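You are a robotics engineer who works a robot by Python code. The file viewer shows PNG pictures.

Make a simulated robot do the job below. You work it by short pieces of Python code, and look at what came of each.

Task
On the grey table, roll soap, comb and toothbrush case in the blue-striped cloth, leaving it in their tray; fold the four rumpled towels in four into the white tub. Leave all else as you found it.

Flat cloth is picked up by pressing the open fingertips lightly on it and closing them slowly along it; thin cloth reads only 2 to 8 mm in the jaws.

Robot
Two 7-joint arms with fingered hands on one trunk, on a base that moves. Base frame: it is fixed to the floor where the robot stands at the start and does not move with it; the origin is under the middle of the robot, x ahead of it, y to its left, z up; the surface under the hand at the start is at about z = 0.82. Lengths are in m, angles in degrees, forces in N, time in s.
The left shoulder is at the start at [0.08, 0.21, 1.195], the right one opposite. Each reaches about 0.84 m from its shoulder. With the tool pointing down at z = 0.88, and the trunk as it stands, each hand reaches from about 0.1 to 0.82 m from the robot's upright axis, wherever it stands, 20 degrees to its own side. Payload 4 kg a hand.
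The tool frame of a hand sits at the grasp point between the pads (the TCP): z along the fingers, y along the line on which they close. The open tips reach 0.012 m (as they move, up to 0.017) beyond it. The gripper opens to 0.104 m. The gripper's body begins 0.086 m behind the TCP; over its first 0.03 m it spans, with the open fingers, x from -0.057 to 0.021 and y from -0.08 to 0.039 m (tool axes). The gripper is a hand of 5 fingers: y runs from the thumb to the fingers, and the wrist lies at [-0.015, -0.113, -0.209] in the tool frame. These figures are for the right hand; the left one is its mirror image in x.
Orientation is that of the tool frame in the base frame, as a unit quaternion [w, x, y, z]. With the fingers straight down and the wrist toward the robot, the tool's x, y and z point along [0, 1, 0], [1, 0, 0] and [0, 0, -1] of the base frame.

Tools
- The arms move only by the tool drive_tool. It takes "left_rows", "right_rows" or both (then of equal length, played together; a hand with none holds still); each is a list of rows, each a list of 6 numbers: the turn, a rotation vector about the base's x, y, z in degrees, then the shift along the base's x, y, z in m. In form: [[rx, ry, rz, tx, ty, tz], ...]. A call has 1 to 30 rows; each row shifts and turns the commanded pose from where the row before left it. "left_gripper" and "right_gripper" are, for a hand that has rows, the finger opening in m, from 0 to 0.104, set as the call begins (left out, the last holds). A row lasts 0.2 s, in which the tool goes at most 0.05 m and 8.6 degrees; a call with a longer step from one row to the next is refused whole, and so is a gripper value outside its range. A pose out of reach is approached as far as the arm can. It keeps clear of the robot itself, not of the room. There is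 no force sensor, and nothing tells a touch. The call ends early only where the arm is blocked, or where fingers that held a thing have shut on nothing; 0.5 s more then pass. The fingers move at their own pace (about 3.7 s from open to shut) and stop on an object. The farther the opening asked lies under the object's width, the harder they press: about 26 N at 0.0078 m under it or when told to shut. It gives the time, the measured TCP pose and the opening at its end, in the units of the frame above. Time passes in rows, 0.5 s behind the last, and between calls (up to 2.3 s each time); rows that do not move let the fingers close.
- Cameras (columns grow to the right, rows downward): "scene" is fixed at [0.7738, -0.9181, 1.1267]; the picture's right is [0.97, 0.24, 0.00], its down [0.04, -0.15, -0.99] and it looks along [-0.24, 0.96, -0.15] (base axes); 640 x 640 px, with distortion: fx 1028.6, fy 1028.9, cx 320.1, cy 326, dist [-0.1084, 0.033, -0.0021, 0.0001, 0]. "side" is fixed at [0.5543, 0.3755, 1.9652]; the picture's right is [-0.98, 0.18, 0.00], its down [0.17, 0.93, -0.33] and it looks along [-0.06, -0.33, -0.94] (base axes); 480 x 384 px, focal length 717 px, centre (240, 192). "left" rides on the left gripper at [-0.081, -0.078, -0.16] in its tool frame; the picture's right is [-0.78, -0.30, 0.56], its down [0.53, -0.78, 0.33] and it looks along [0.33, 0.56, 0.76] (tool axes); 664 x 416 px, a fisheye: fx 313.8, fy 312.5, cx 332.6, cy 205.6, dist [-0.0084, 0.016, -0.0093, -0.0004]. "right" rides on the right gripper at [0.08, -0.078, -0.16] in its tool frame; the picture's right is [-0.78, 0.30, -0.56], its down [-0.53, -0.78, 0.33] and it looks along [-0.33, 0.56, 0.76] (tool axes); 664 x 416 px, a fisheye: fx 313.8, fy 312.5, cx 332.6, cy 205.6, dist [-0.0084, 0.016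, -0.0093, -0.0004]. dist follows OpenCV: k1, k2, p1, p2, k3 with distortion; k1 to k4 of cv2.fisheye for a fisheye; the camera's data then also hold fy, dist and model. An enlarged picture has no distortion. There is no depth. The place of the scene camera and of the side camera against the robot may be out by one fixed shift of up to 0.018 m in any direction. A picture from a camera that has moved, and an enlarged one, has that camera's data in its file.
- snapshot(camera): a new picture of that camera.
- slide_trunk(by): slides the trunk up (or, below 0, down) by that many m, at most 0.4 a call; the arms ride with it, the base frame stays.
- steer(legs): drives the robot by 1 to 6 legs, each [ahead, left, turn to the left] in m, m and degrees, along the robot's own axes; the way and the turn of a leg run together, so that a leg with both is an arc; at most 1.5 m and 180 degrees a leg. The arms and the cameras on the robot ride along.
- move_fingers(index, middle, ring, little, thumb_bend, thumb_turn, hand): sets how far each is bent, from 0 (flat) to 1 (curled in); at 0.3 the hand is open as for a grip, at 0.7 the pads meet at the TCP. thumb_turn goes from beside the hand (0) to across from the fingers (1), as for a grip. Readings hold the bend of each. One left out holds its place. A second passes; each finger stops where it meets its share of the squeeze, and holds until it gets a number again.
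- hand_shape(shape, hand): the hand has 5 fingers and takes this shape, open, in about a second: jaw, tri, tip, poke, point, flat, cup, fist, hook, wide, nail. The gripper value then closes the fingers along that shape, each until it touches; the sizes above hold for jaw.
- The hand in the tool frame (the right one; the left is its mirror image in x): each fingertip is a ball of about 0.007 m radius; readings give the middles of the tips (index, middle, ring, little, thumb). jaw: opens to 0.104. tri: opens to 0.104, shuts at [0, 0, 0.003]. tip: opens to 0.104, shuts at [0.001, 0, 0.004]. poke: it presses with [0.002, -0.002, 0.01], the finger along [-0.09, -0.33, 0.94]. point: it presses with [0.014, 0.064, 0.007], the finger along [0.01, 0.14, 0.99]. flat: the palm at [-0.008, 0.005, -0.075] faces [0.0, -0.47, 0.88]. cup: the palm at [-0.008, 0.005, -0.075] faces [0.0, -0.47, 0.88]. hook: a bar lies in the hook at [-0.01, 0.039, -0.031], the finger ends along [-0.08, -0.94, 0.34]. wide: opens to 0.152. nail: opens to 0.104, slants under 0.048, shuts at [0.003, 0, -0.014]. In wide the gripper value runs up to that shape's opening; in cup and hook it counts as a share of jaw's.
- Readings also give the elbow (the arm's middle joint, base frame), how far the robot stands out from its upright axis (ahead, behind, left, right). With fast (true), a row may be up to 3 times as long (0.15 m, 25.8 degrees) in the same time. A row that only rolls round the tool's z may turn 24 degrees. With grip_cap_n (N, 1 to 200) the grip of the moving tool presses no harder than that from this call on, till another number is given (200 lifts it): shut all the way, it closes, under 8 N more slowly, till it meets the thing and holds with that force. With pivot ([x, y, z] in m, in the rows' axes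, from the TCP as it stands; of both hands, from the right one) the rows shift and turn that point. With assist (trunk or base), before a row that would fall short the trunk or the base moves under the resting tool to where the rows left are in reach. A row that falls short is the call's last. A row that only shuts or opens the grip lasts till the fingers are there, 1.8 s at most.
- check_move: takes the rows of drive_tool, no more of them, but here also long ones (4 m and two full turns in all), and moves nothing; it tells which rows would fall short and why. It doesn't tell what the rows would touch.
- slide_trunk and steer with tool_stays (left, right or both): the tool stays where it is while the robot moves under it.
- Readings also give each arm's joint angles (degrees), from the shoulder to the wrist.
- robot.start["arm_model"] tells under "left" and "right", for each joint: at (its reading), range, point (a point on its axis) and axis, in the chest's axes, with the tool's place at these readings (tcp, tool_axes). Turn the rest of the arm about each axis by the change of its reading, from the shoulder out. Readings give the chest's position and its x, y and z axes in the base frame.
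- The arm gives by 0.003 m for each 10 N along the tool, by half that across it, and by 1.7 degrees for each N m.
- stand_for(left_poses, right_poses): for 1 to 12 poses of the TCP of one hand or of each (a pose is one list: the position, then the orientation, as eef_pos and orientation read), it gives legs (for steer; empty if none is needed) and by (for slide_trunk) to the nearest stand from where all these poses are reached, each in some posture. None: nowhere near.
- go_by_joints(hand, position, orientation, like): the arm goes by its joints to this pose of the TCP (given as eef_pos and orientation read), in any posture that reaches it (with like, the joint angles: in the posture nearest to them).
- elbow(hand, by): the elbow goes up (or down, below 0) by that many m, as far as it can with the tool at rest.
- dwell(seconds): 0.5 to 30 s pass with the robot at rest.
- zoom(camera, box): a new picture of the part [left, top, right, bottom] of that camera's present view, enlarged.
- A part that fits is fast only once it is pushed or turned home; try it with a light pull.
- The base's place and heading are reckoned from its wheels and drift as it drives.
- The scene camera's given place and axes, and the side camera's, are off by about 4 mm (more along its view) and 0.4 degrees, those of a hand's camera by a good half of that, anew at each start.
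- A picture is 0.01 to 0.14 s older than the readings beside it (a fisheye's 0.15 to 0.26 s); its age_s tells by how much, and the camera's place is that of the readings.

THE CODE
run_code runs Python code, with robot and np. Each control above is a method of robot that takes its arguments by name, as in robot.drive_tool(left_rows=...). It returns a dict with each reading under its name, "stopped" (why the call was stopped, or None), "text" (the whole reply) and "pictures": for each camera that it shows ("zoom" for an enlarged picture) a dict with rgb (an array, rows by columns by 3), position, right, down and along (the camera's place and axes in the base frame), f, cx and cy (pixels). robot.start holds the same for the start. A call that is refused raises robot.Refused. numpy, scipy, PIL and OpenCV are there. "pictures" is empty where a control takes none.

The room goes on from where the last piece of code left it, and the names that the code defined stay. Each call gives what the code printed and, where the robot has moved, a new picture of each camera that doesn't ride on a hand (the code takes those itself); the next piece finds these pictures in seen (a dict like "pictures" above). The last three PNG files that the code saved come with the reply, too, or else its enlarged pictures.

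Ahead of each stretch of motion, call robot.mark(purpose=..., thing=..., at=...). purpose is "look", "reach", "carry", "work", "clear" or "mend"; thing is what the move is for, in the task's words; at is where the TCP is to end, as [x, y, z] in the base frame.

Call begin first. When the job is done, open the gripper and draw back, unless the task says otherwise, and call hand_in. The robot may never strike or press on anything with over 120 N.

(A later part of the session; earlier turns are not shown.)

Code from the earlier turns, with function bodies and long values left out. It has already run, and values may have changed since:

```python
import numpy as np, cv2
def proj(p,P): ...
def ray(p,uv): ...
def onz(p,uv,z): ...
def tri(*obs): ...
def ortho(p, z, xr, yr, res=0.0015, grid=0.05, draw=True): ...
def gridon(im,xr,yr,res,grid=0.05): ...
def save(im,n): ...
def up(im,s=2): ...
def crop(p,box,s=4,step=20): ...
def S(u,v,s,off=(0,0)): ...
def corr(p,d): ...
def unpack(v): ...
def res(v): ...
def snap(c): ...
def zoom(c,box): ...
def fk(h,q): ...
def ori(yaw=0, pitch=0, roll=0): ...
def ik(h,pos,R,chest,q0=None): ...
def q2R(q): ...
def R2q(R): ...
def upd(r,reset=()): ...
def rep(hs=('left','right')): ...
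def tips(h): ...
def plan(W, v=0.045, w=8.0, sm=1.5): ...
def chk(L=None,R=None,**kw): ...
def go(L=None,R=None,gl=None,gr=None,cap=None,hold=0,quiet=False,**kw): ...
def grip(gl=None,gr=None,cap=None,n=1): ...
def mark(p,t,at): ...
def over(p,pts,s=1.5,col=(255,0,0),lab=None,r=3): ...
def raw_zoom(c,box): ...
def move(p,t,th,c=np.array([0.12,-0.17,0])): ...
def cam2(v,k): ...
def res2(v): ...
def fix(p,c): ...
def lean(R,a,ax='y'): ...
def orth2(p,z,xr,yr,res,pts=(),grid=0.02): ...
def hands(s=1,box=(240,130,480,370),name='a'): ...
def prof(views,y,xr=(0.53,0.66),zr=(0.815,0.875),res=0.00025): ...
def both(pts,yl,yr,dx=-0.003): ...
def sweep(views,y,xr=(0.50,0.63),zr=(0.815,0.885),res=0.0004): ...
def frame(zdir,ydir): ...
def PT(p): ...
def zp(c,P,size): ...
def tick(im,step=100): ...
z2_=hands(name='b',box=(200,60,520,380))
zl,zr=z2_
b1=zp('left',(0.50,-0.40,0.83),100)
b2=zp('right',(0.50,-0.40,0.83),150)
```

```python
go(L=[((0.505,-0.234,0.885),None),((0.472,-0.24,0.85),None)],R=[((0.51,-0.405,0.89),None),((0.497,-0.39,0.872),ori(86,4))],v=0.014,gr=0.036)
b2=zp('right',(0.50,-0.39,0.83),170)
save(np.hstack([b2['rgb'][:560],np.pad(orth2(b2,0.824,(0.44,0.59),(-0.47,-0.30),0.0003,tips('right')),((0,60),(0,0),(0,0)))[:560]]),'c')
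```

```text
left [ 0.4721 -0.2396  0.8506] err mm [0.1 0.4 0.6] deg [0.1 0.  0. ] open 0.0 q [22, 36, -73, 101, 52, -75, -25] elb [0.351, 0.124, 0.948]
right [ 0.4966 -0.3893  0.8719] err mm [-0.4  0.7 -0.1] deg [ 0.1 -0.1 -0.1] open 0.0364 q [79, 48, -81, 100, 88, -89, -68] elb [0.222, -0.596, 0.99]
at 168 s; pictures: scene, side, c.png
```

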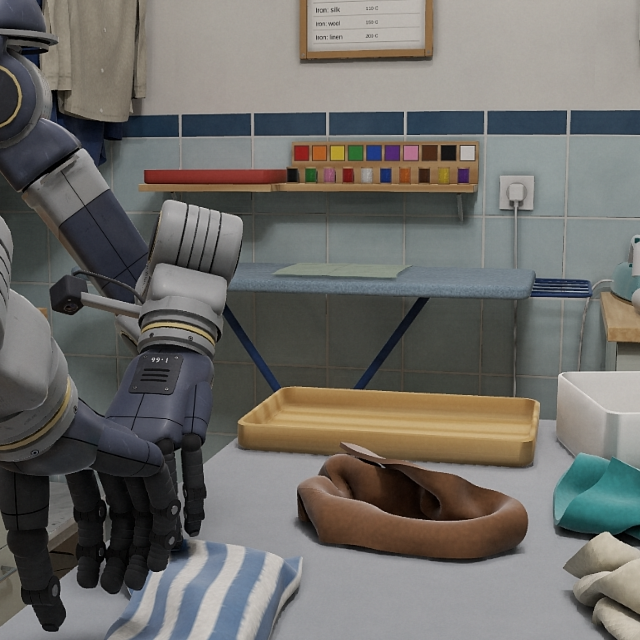

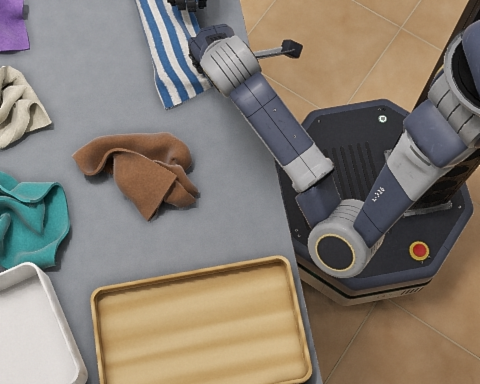

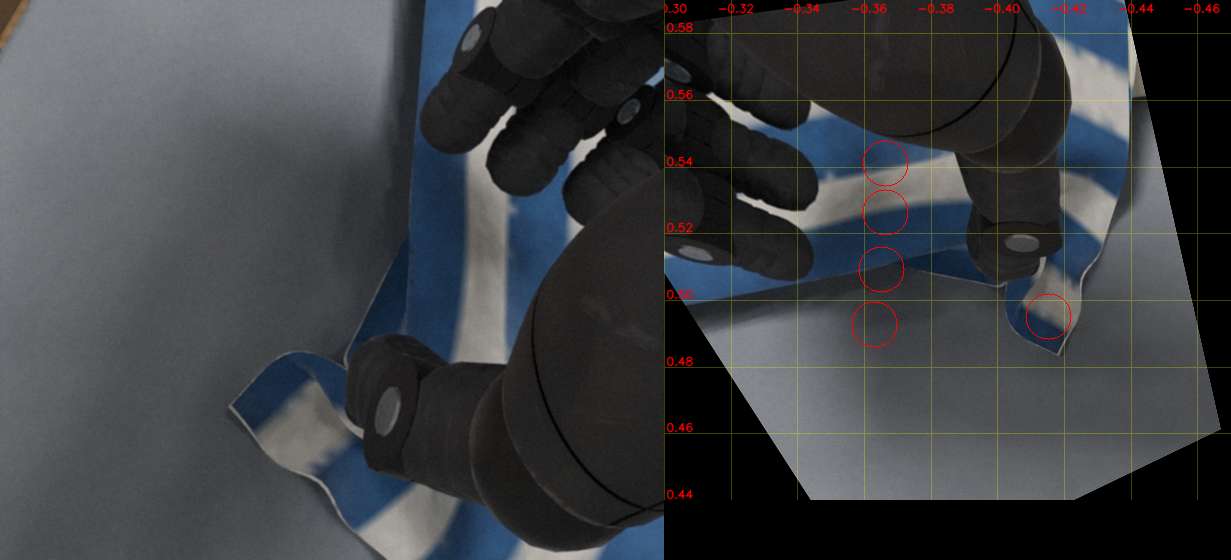

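```python
go(R=[((0.510,-0.394,0.85),ori(93,6)),((0.510,-0.394,0.828),None)],v=[0.014,0.01])
print(tips('right').round(4))
a=zoom('right',[184,130,424,370])
go(R=[((0.510,-0.388,0.8275),None)],v=0.0011,gr=0.0,cap=22,hold=2,sm=1.0)
print(tips('right').round(4))
b=zoom('right',[184,130,424,370]); save(np.hstack([a['rgb'],b['rgb']]),'a')
```

```text
right [ 0.5099 -0.3945  0.8342] err mm [-0.1 -0.5  6.2] deg [-0.4 -0.3 -0.1] open 0.0372 q [74, 47, -81, 89, 88, -90, -81] elb [0.24, -0.59, 0.986]
[[ 0.5028 -0.369   0.8335]
 [ 0.5195 -0.3689  0.8319]
 [ 0.5364 -0.3682  0.8372]
 [ 0.5511 -0.3666  0.8483]
 [ 0.5115 -0.4196  0.8299]]
right [ 0.5108 -0.3896  0.8321] err mm [ 0.8 -1.6  4.6] deg [-0.  -0.6 -0.3] open 0.0 q [74, 46, -81, 90, 88, -89, -81] elb [0.239, -0.587, 0.983]
[[ 0.5046 -0.3914  0.8304]
 [ 0.5198 -0.3907  0.8284]
 [ 0.5386 -0.3897  0.8323]
 [ 0.55   -0.3871  0.8442]
 [ 0.509  -0.3996  0.8301]]
at 174 s; pictures: scene, side, a.png
```

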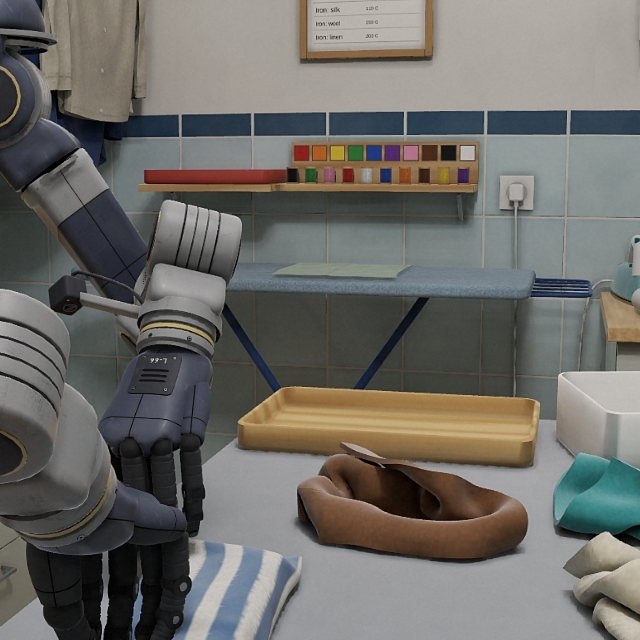

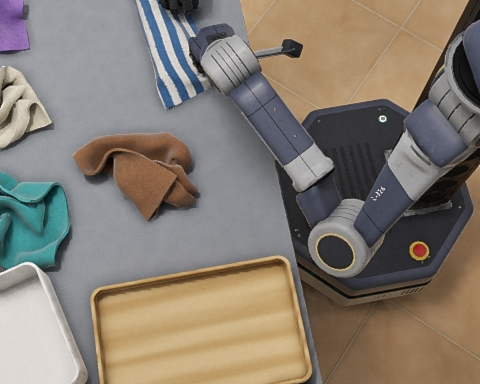

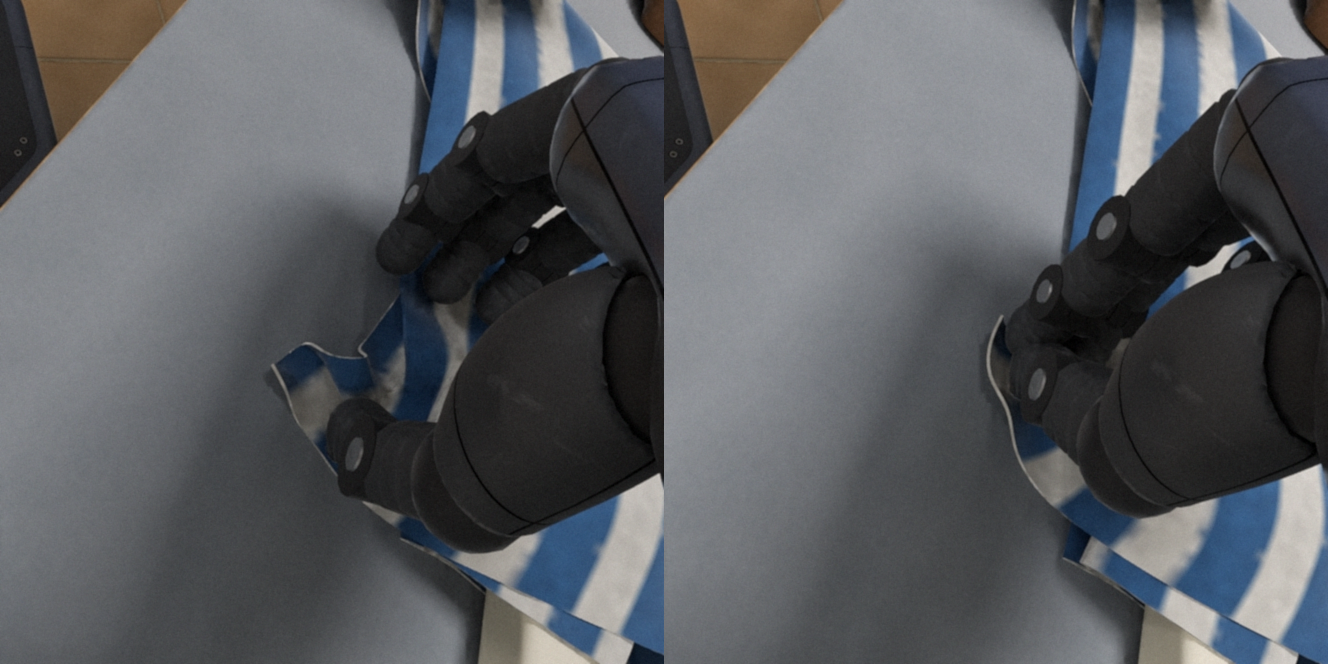

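```python
go(L=[((0.485,-0.236,0.872),None),((0.525,-0.228,0.905),None)],R=[((0.512,-0.395,0.86),None),((0.545,-0.41,0.903),ori(86,0))],v=0.018)
z2_=hands(name='b',box=(200,60,520,380))
```

```text
left [ 0.5249 -0.2299  0.9062] err mm [-0.1 -1.9  1.2] deg [-0.2  0.1 -0.2] open 0.0 q [17, 47, -63, 95, 62, -80, -26] elb [0.398, 0.122, 0.984]
right [ 0.5449 -0.4073  0.904 ] err mm [-0.1  2.7  1. ] deg [ 0.2 -0.1 -0.1] open 0.0 q [67, 57, -73, 92, 91, -91, -66] elb [0.277, -0.612, 1.024]
at 178 s; pictures: scene, side, b.png
```

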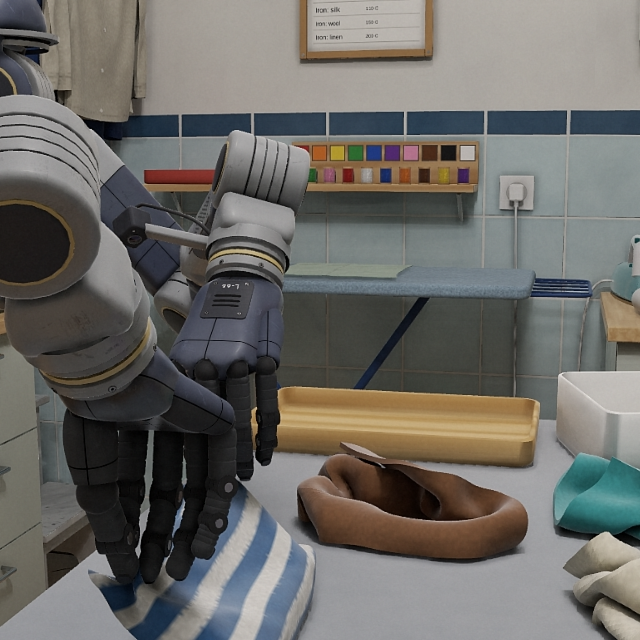

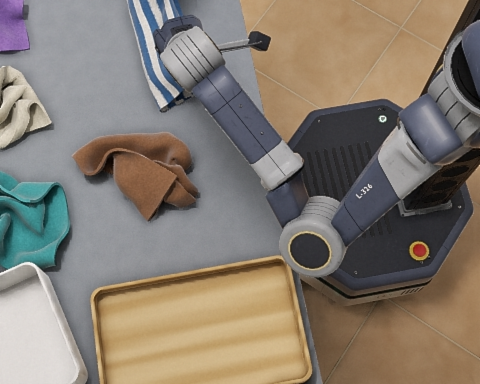

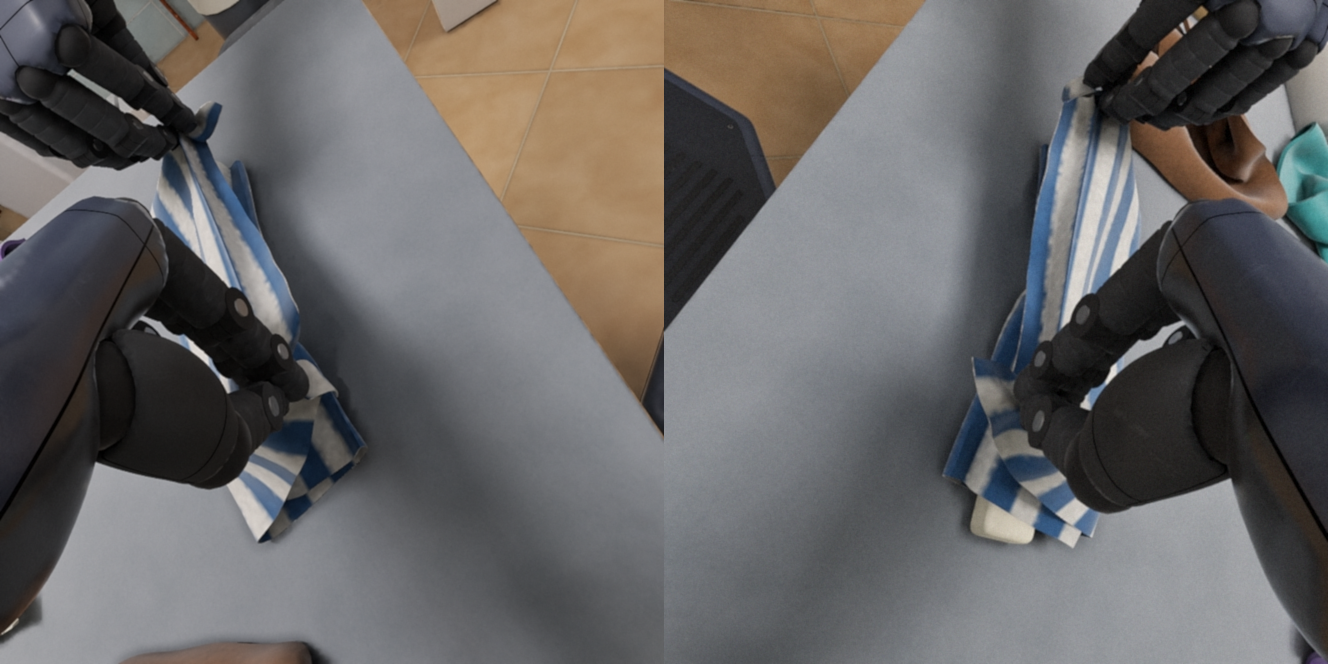

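```python
Lw=[((0.585,-0.236,0.927),ori(-84)),((0.66,-0.242,0.905),ori(-78)),((0.708,-0.245,0.862),ori(-73)),((0.727,-0.246,0.838),ori(-72))]
Rw=[((0.60,-0.408,0.927),ori(83)),((0.672,-0.414,0.905),ori(78)),((0.715,-0.418,0.862),ori(73)),((0.731,-0.419,0.838),ori(72))]
go(L=Lw,R=Rw,v=[0.025,0.025,0.022,0.014])
z2_=hands(name='b',box=(220,20,580,380))
```

```text
left [ 0.7271 -0.2463  0.8382] err mm [ 0.1 -0.3  0.2] deg [-0.1 -0.1 -0.1] open 0.0 q [-4, 62, -51, 39, 69, -61, -47] elb [0.458, 0.041, 1.041]
right [ 0.7306 -0.418   0.838 ] err mm [-0.4  1.   0. ] deg [-0.1 -0.2  0.1] open 0.0 q [36, 65, -64, 40, 91, -76, -78] elb [0.406, -0.548, 1.059]
at 183 s; pictures: scene, side, b.png
```

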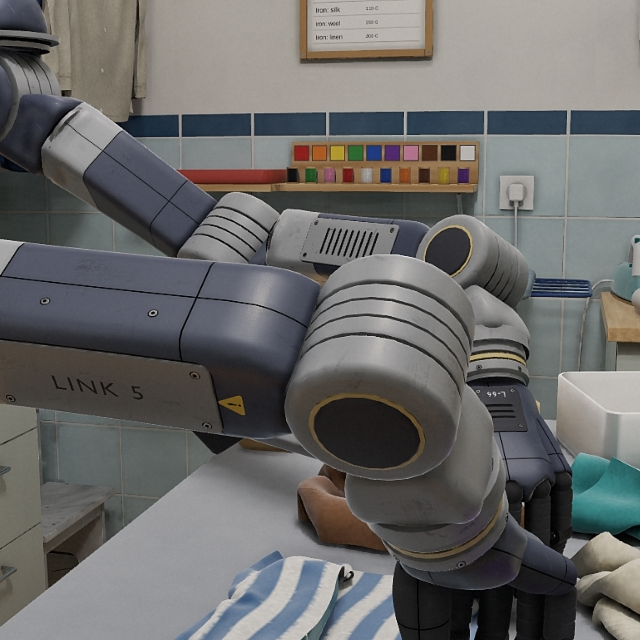

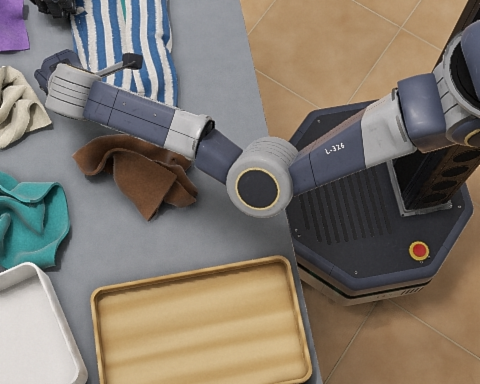

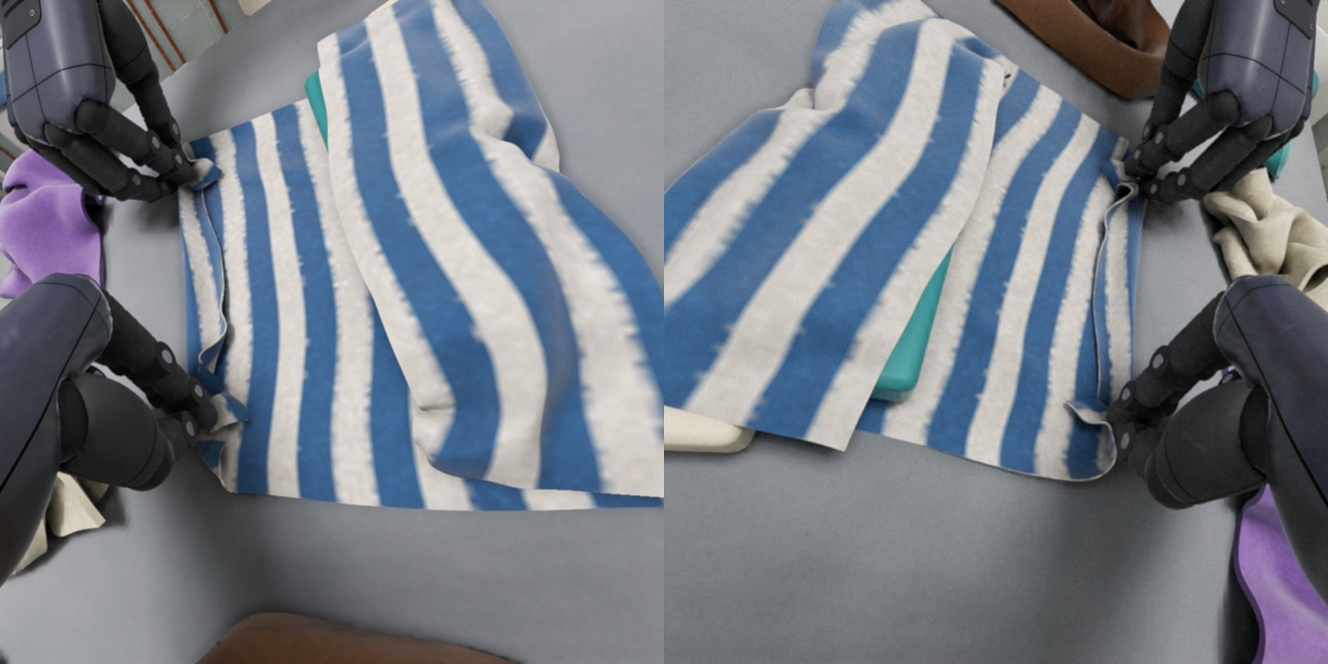

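```python
go(L=[((0.737,-0.236,0.839),None),((0.737,-0.236,0.868),None)],R=[((0.741,-0.429,0.839),None),((0.741,-0.429,0.868),None)],v=[0.003,0.018],gl=0.034,gr=0.034,sm=1.0,quiet=True)
go(L=[((0.655,-0.235,0.905),ori(-80))],R=[((0.655,-0.44,0.905),ori(80))],v=0.03)
zl=zoom('left',[230,30,570,370]); zr=zoom('right',[94,30,434,370]); save(np.hstack([tick(zl['rgb']),tick(zr['rgb'])]),'a')
xr=(0.50,0.80); yr=(-0.50,-0.16)
save(np.hstack([ortho(zl,0.823,xr,yr,0.0005,0.02),ortho(zr,0.823,xr,yr,0.0005,0.02)]),'b')
```

```text
left [ 0.6542 -0.2346  0.9048] err mm [-0.8  0.4 -0.2] deg [-0.   0.2  0.2] open 0.0342 q [7, 59, -55, 66, 68, -74, -37] elb [0.446, 0.089, 1.03]
right [ 0.6542 -0.4384  0.9046] err mm [-0.8  1.6 -0.4] deg [-0.1  0.1  0. ] open 0.0347 q [51, 66, -67, 64, 93, -87, -73] elb [0.354, -0.599, 1.064]
at 188 s; pictures: scene, side, a.png, b.png
```

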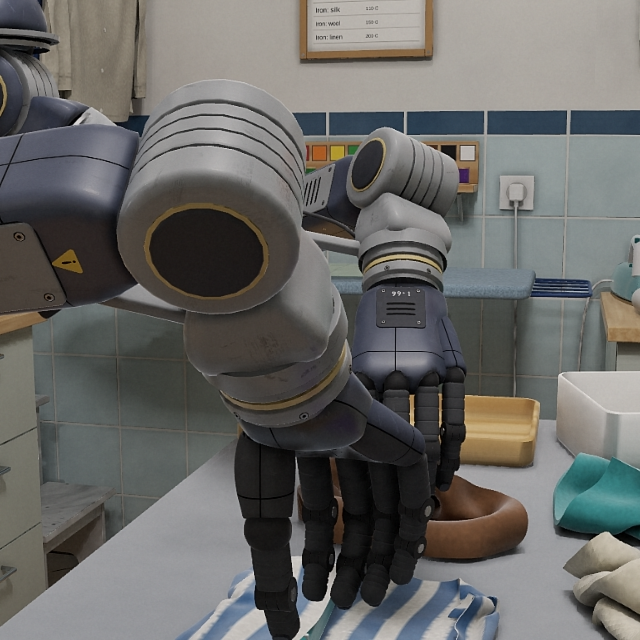

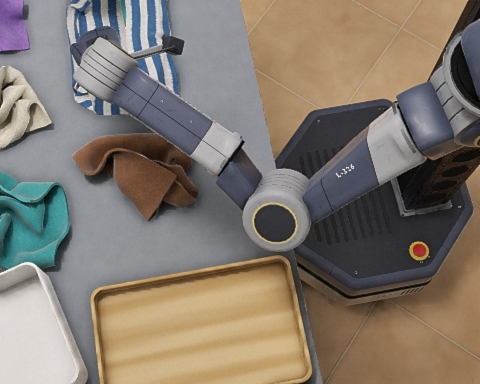

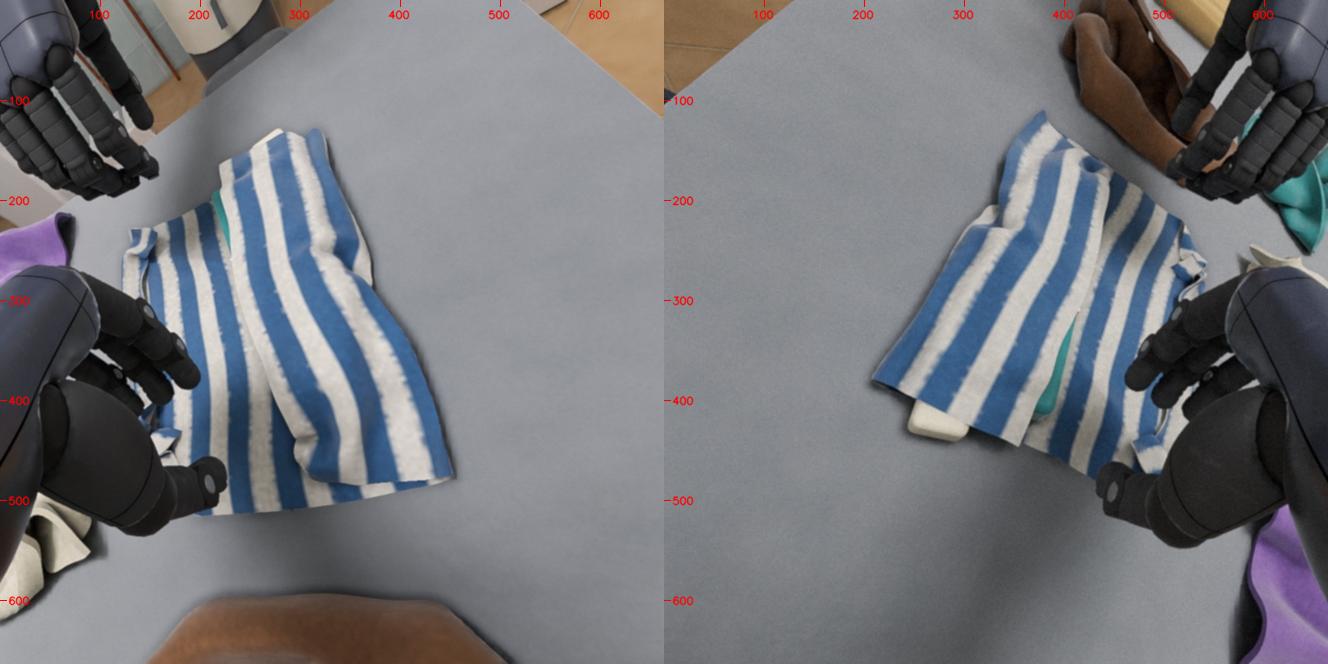

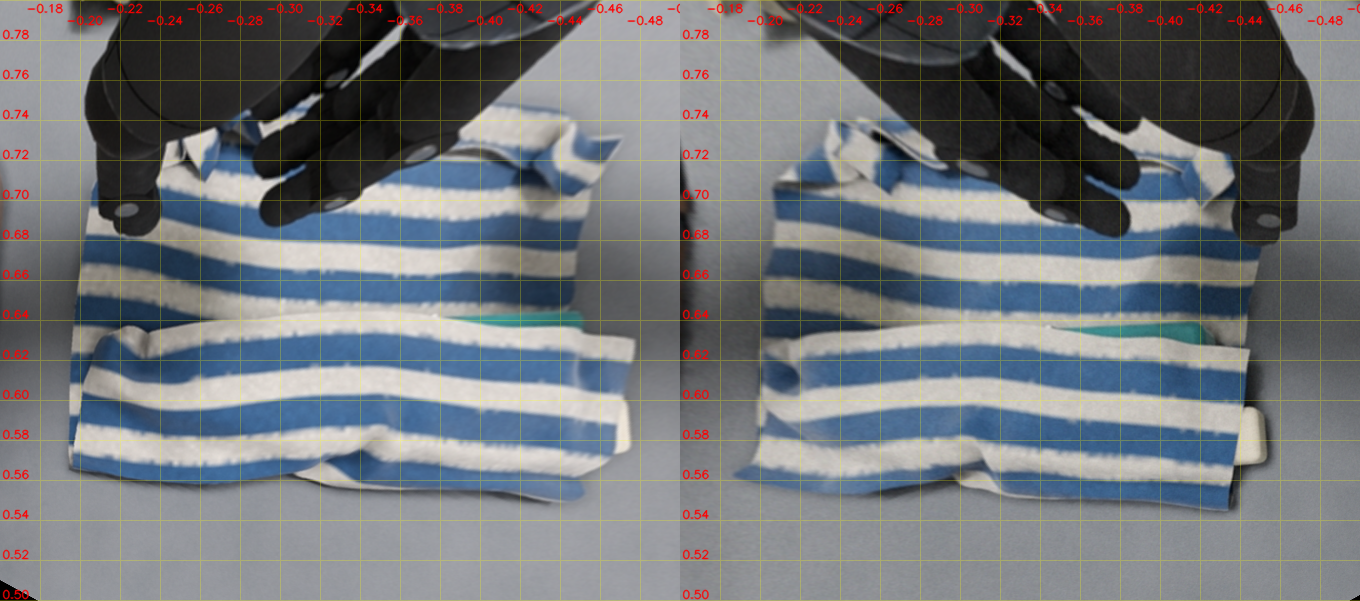

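```python
a1=zp('left',(0.60,-0.22,0.835),120); a2=zp('right',(0.60,-0.22,0.835),80); b1=zp('left',(0.61,-0.43,0.84),80); b2=zp('right',(0.61,-0.43,0.84),120)
save(np.hstack([tick(a1['rgb']),tick(a2['rgb'])]),'a'); save(np.hstack([tick(b1['rgb']),tick(b2['rgb'])]),'b')
print(tri((zl,(220,165)),(zr,(356,446))))
save(tick(zoom('scene',[180,520,400,640])['rgb']),'c')
```

```text
(array([ 0.62240674, -0.44898487,  0.84373041]), [0.0013, 0.0013])
at 188 s; pictures: a.png, b.png, c.png
```

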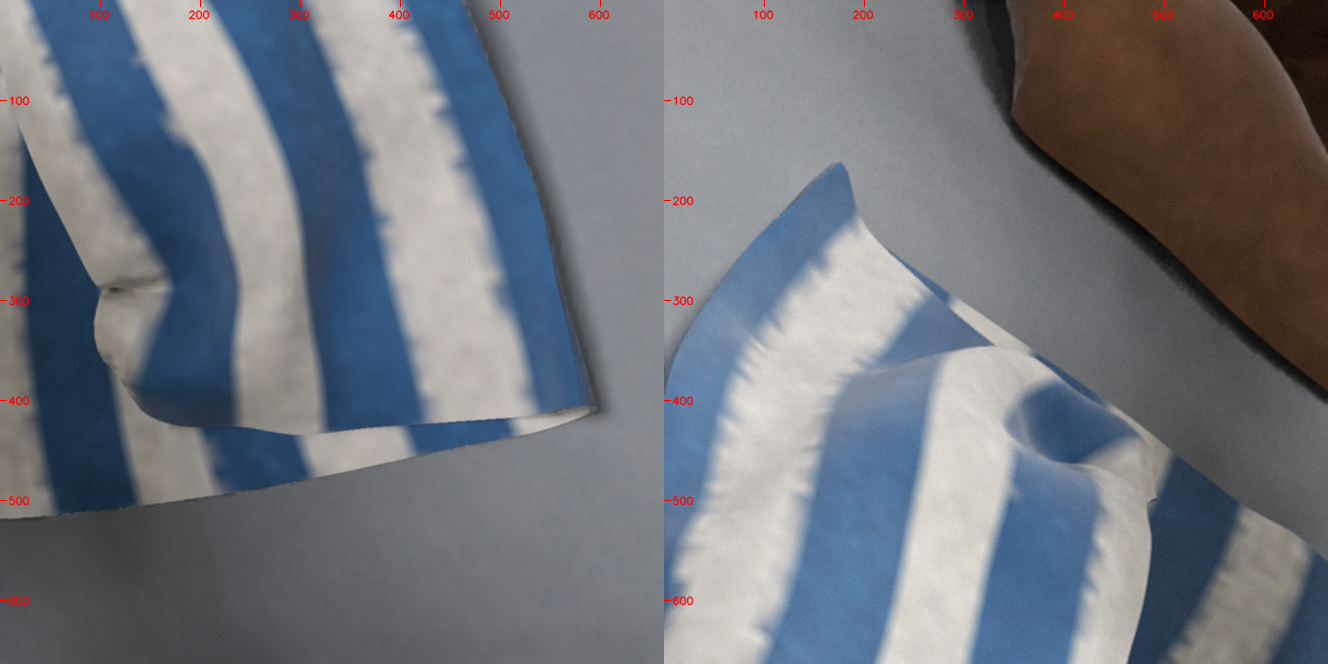

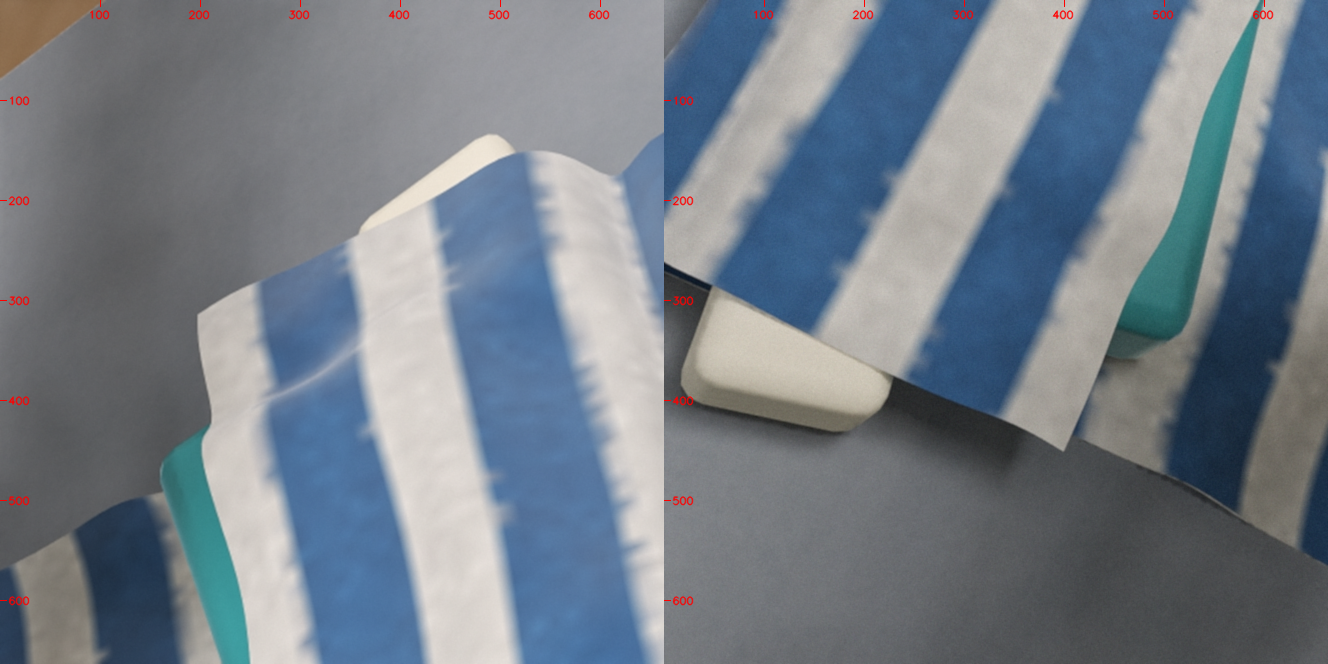

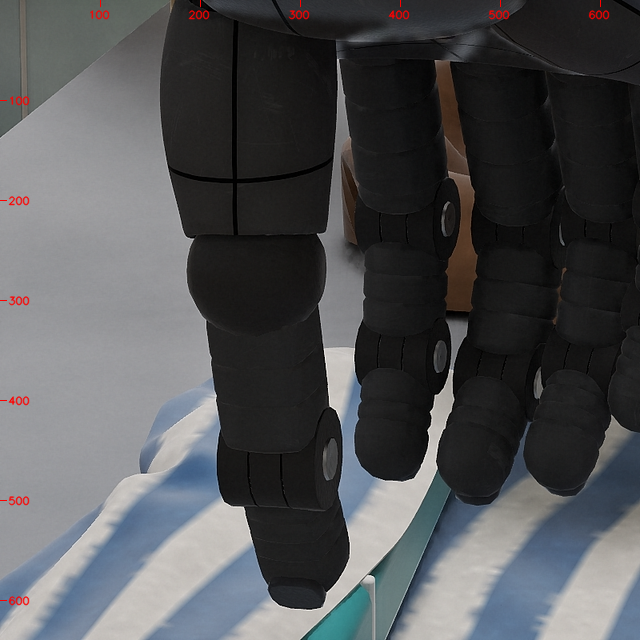

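```python
Rw=[((0.62,-0.475,0.875),ori(88,38)),((0.613,-0.466,0.849),ori(90,45)),((0.613,-0.4375,0.8485),None)]
chk(R=Rw,v=[0.03,0.015,0.01])
mark('mend','blue-striped cloth',[0.613,-0.4375,0.8485])
go(R=Rw,v=[0.03,0.015,0.01],gr=0.024)
print(tips('right').round(4))
a=zoom('right',[204,140,414,350])
grip(gr=0.0,cap=20,n=1)
print(tips('right').round(4))
b=zoom('right',[204,140,414,350]); save(np.hstack([a['rgb'],b['rgb']]),'a')
```

```text
12 rows: every row is in reach
right fingertips at the last pose, as now bent (base frame): [[0.607, -0.417, 0.862], [0.624, -0.417, 0.862], [0.64, -0.42, 0.865], [0.655, -0.427, 0.875], [0.613, -0.452, 0.828]]
right [ 0.6127 -0.437   0.8478] err mm [-0.3  0.5 -0.7] deg [ 0.   0.1 -0.3] open 0.0249 q [43, 55, -51, 20, 115, -111, -116] elb [0.363, -0.55, 1.012]
[[ 0.6074 -0.4211  0.8579]
 [ 0.6235 -0.4216  0.8579]
 [ 0.6395 -0.424   0.8615]
 [ 0.6548 -0.4304  0.8717]
 [ 0.6125 -0.4489  0.8313]]
right [ 0.6126 -0.4367  0.8475] err mm [-0.4  0.8 -1. ] deg [ 0.   0.2 -0.2] open 0.0 q [43, 55, -51, 20, 115, -111, -116] elb [0.362, -0.55, 1.012]
[[ 0.6065 -0.4316  0.8463]
 [ 0.6237 -0.4314  0.8463]
 [ 0.6403 -0.4364  0.8479]
 [ 0.6539 -0.4426  0.8573]
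 [ 0.6143 -0.4391  0.8406]]
at 192 s; pictures: scene, side, a.png
```

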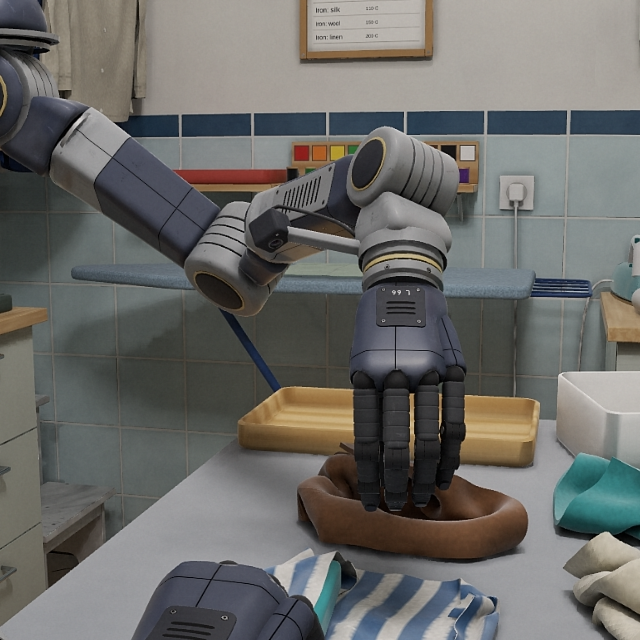

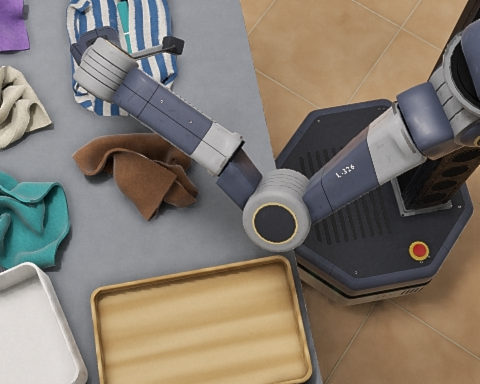

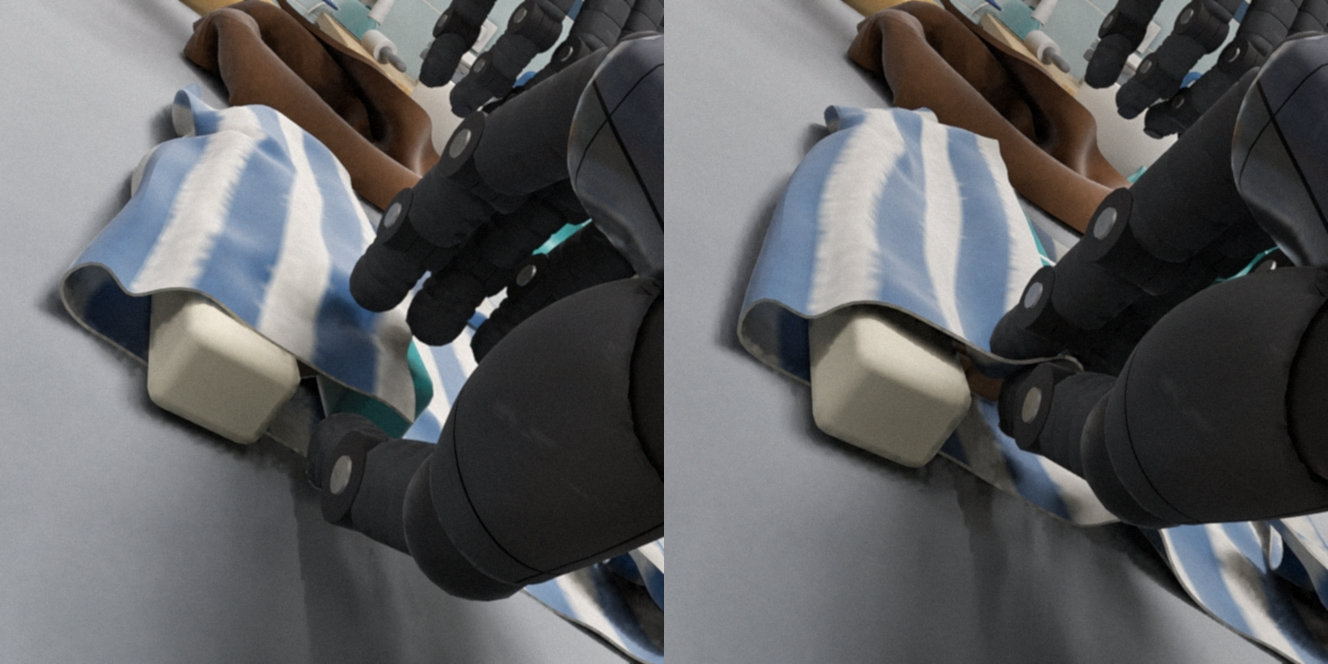

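```python
rep()
mark('mend','blue-striped cloth',[0.565,-0.44,0.90])
go(R=[((0.605,-0.44,0.872),ori(88,38)),((0.565,-0.44,0.90),ori(84,20))],v=0.016)
zl=zoom('left',[230,30,570,370]); zr=zoom('right',[144,60,464,380]); save(np.hstack([tick(zl['rgb']),tick(zr['rgb'])]),'a')
xr=(0.50,0.80); yr=(-0.50,-0.16)
save(ortho(zl,0.84,xr,yr,0.0005,0.02),'b')
```

```text
left [ 0.654  -0.2342  0.9055] err mm [-1.   0.8  0.5] deg [-0.   0.2  0.2] open 0.0342 q [7, 59, -55, 66, 68, -74, -37] elb [0.446, 0.089, 1.03]
right [ 0.6126 -0.4367  0.8475] err mm [-0.4  0.8 -1. ] deg [ 0.   0.2 -0.2] open 0.0 q [43, 55, -51, 20, 115, -111, -116] elb [0.362, -0.55, 1.012]
right [ 0.5642 -0.4389  0.9001] err mm [-0.8  1.1  0.1] deg [ 0.1 -0.1  0. ] open 0.0 q [68, 50, -63, 75, 102, -96, -83] elb [0.265, -0.593, 0.995]
at 194 s; pictures: scene, side, a.png, b.png
```

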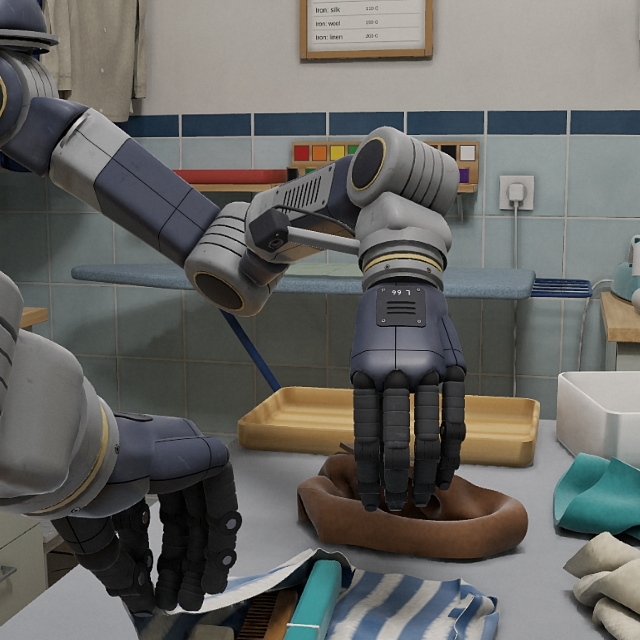

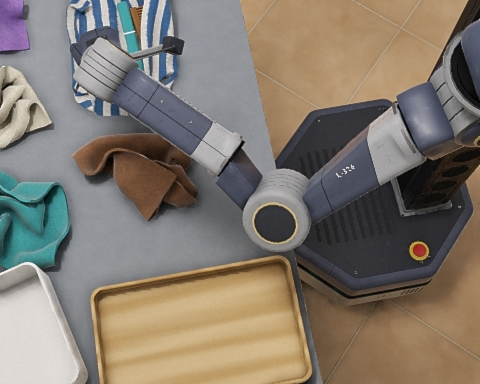

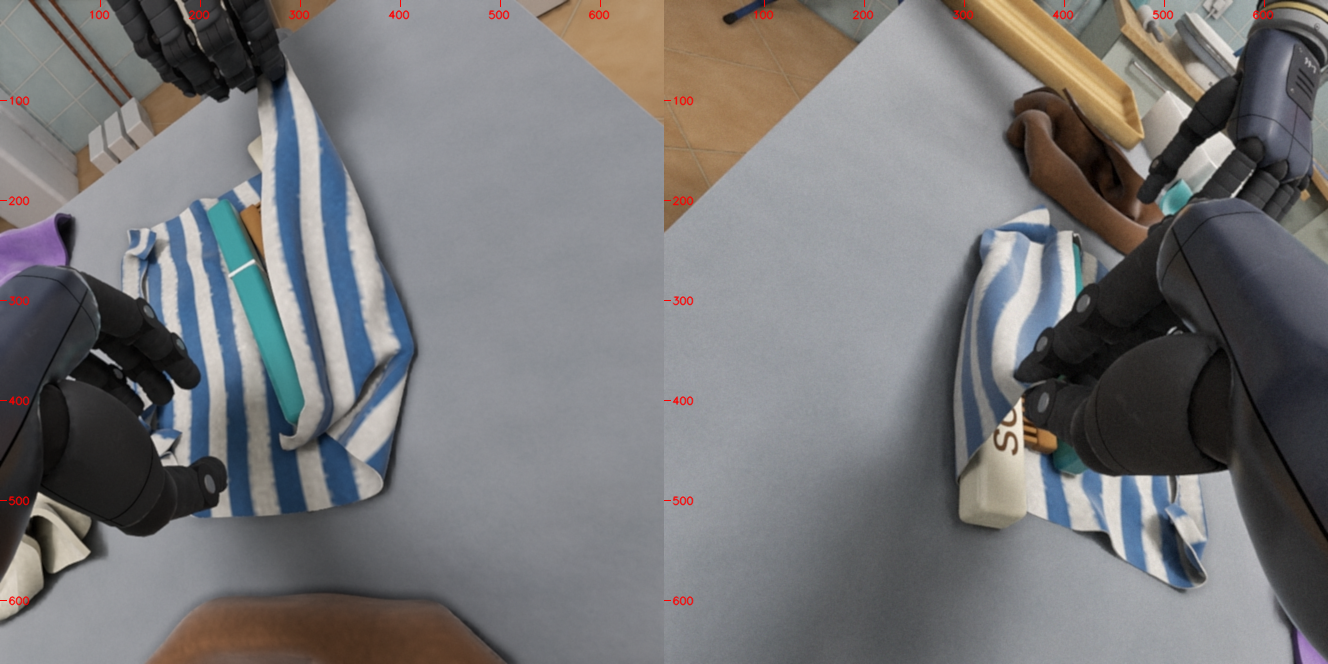

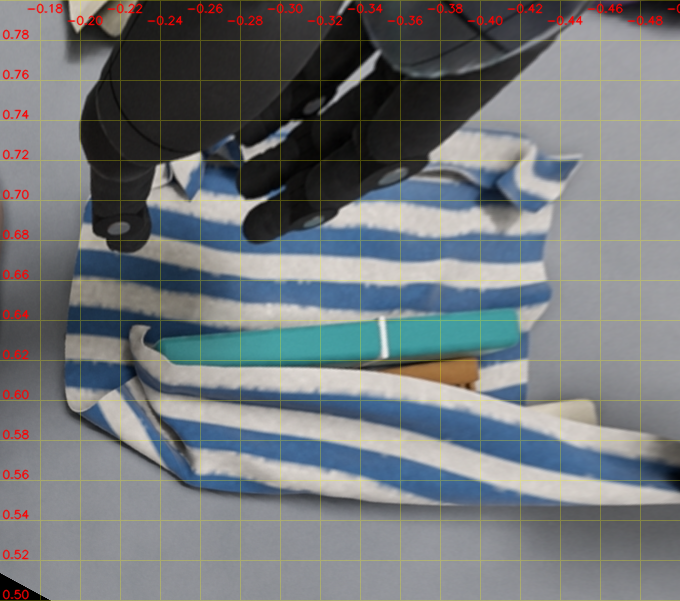

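```python
mark('mend','blue-striped cloth',[0.478,-0.425,0.845])
go(R=[((0.52,-0.432,0.895),ori(80,12)),((0.488,-0.426,0.868),ori(78,8)),((0.476,-0.424,0.845),ori(76,8))],v=0.018)
zl=zoom('left',[230,30,570,370]); zr=zoom('right',[144,60,464,380]); save(np.hstack([tick(zl['rgb']),tick(zr['rgb'])]),'a')
xr=(0.44,0.76); yr=(-0.50,-0.16)
save(ortho(zl,0.835,xr,yr,0.0005,0.02),'b')
```

```text
right [ 0.4754 -0.4226  0.8451] err mm [-0.6  1.4  0.1] deg [ 0.2 -0.1 -0.1] open 0.0 q [94, 35, -80, 101, 81, -94, -74] elb [0.167, -0.546, 0.947]
at 197 s; pictures: scene, side, a.png, b.png
```

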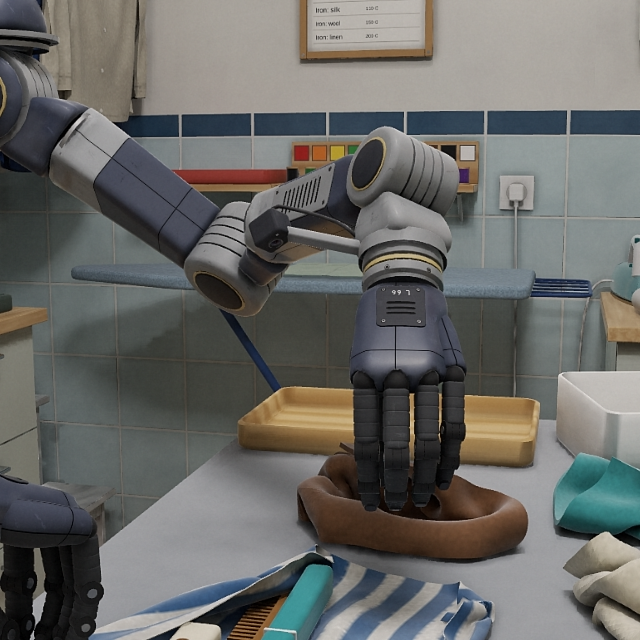

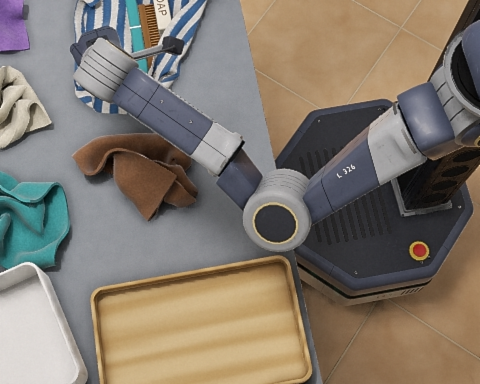

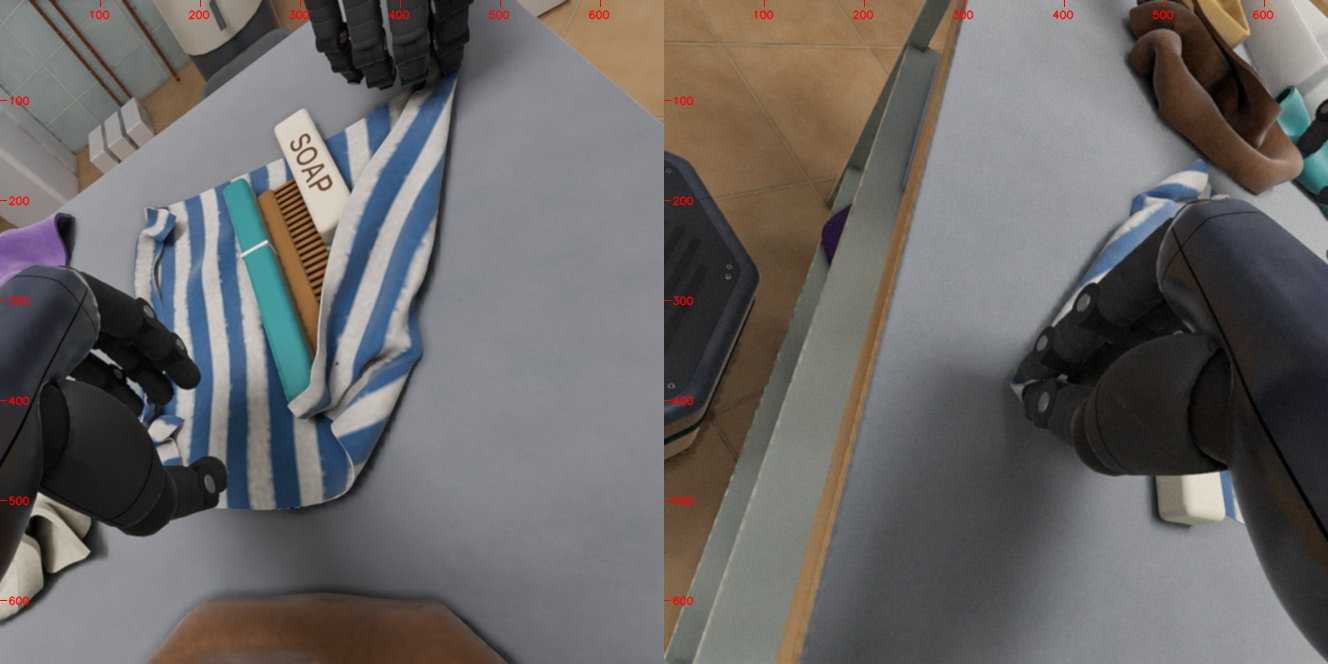

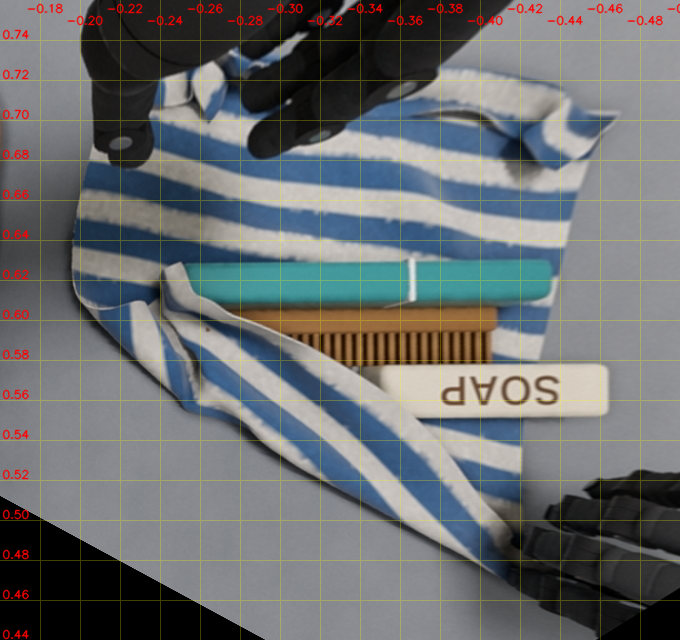

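```python
a1=zp('left',(0.60,-0.25,0.84),100); c1=zp('scene',(0.60,-0.25,0.84),130); d1=zp('side',(0.60,-0.25,0.84),90)
save(np.hstack([tick(a1['rgb'])[:640],tick(c1['rgb'])]),'a'); save(up(d1['rgb'],1.5),'b')
```

```text
at 199 s; pictures: a.png, b.png
```

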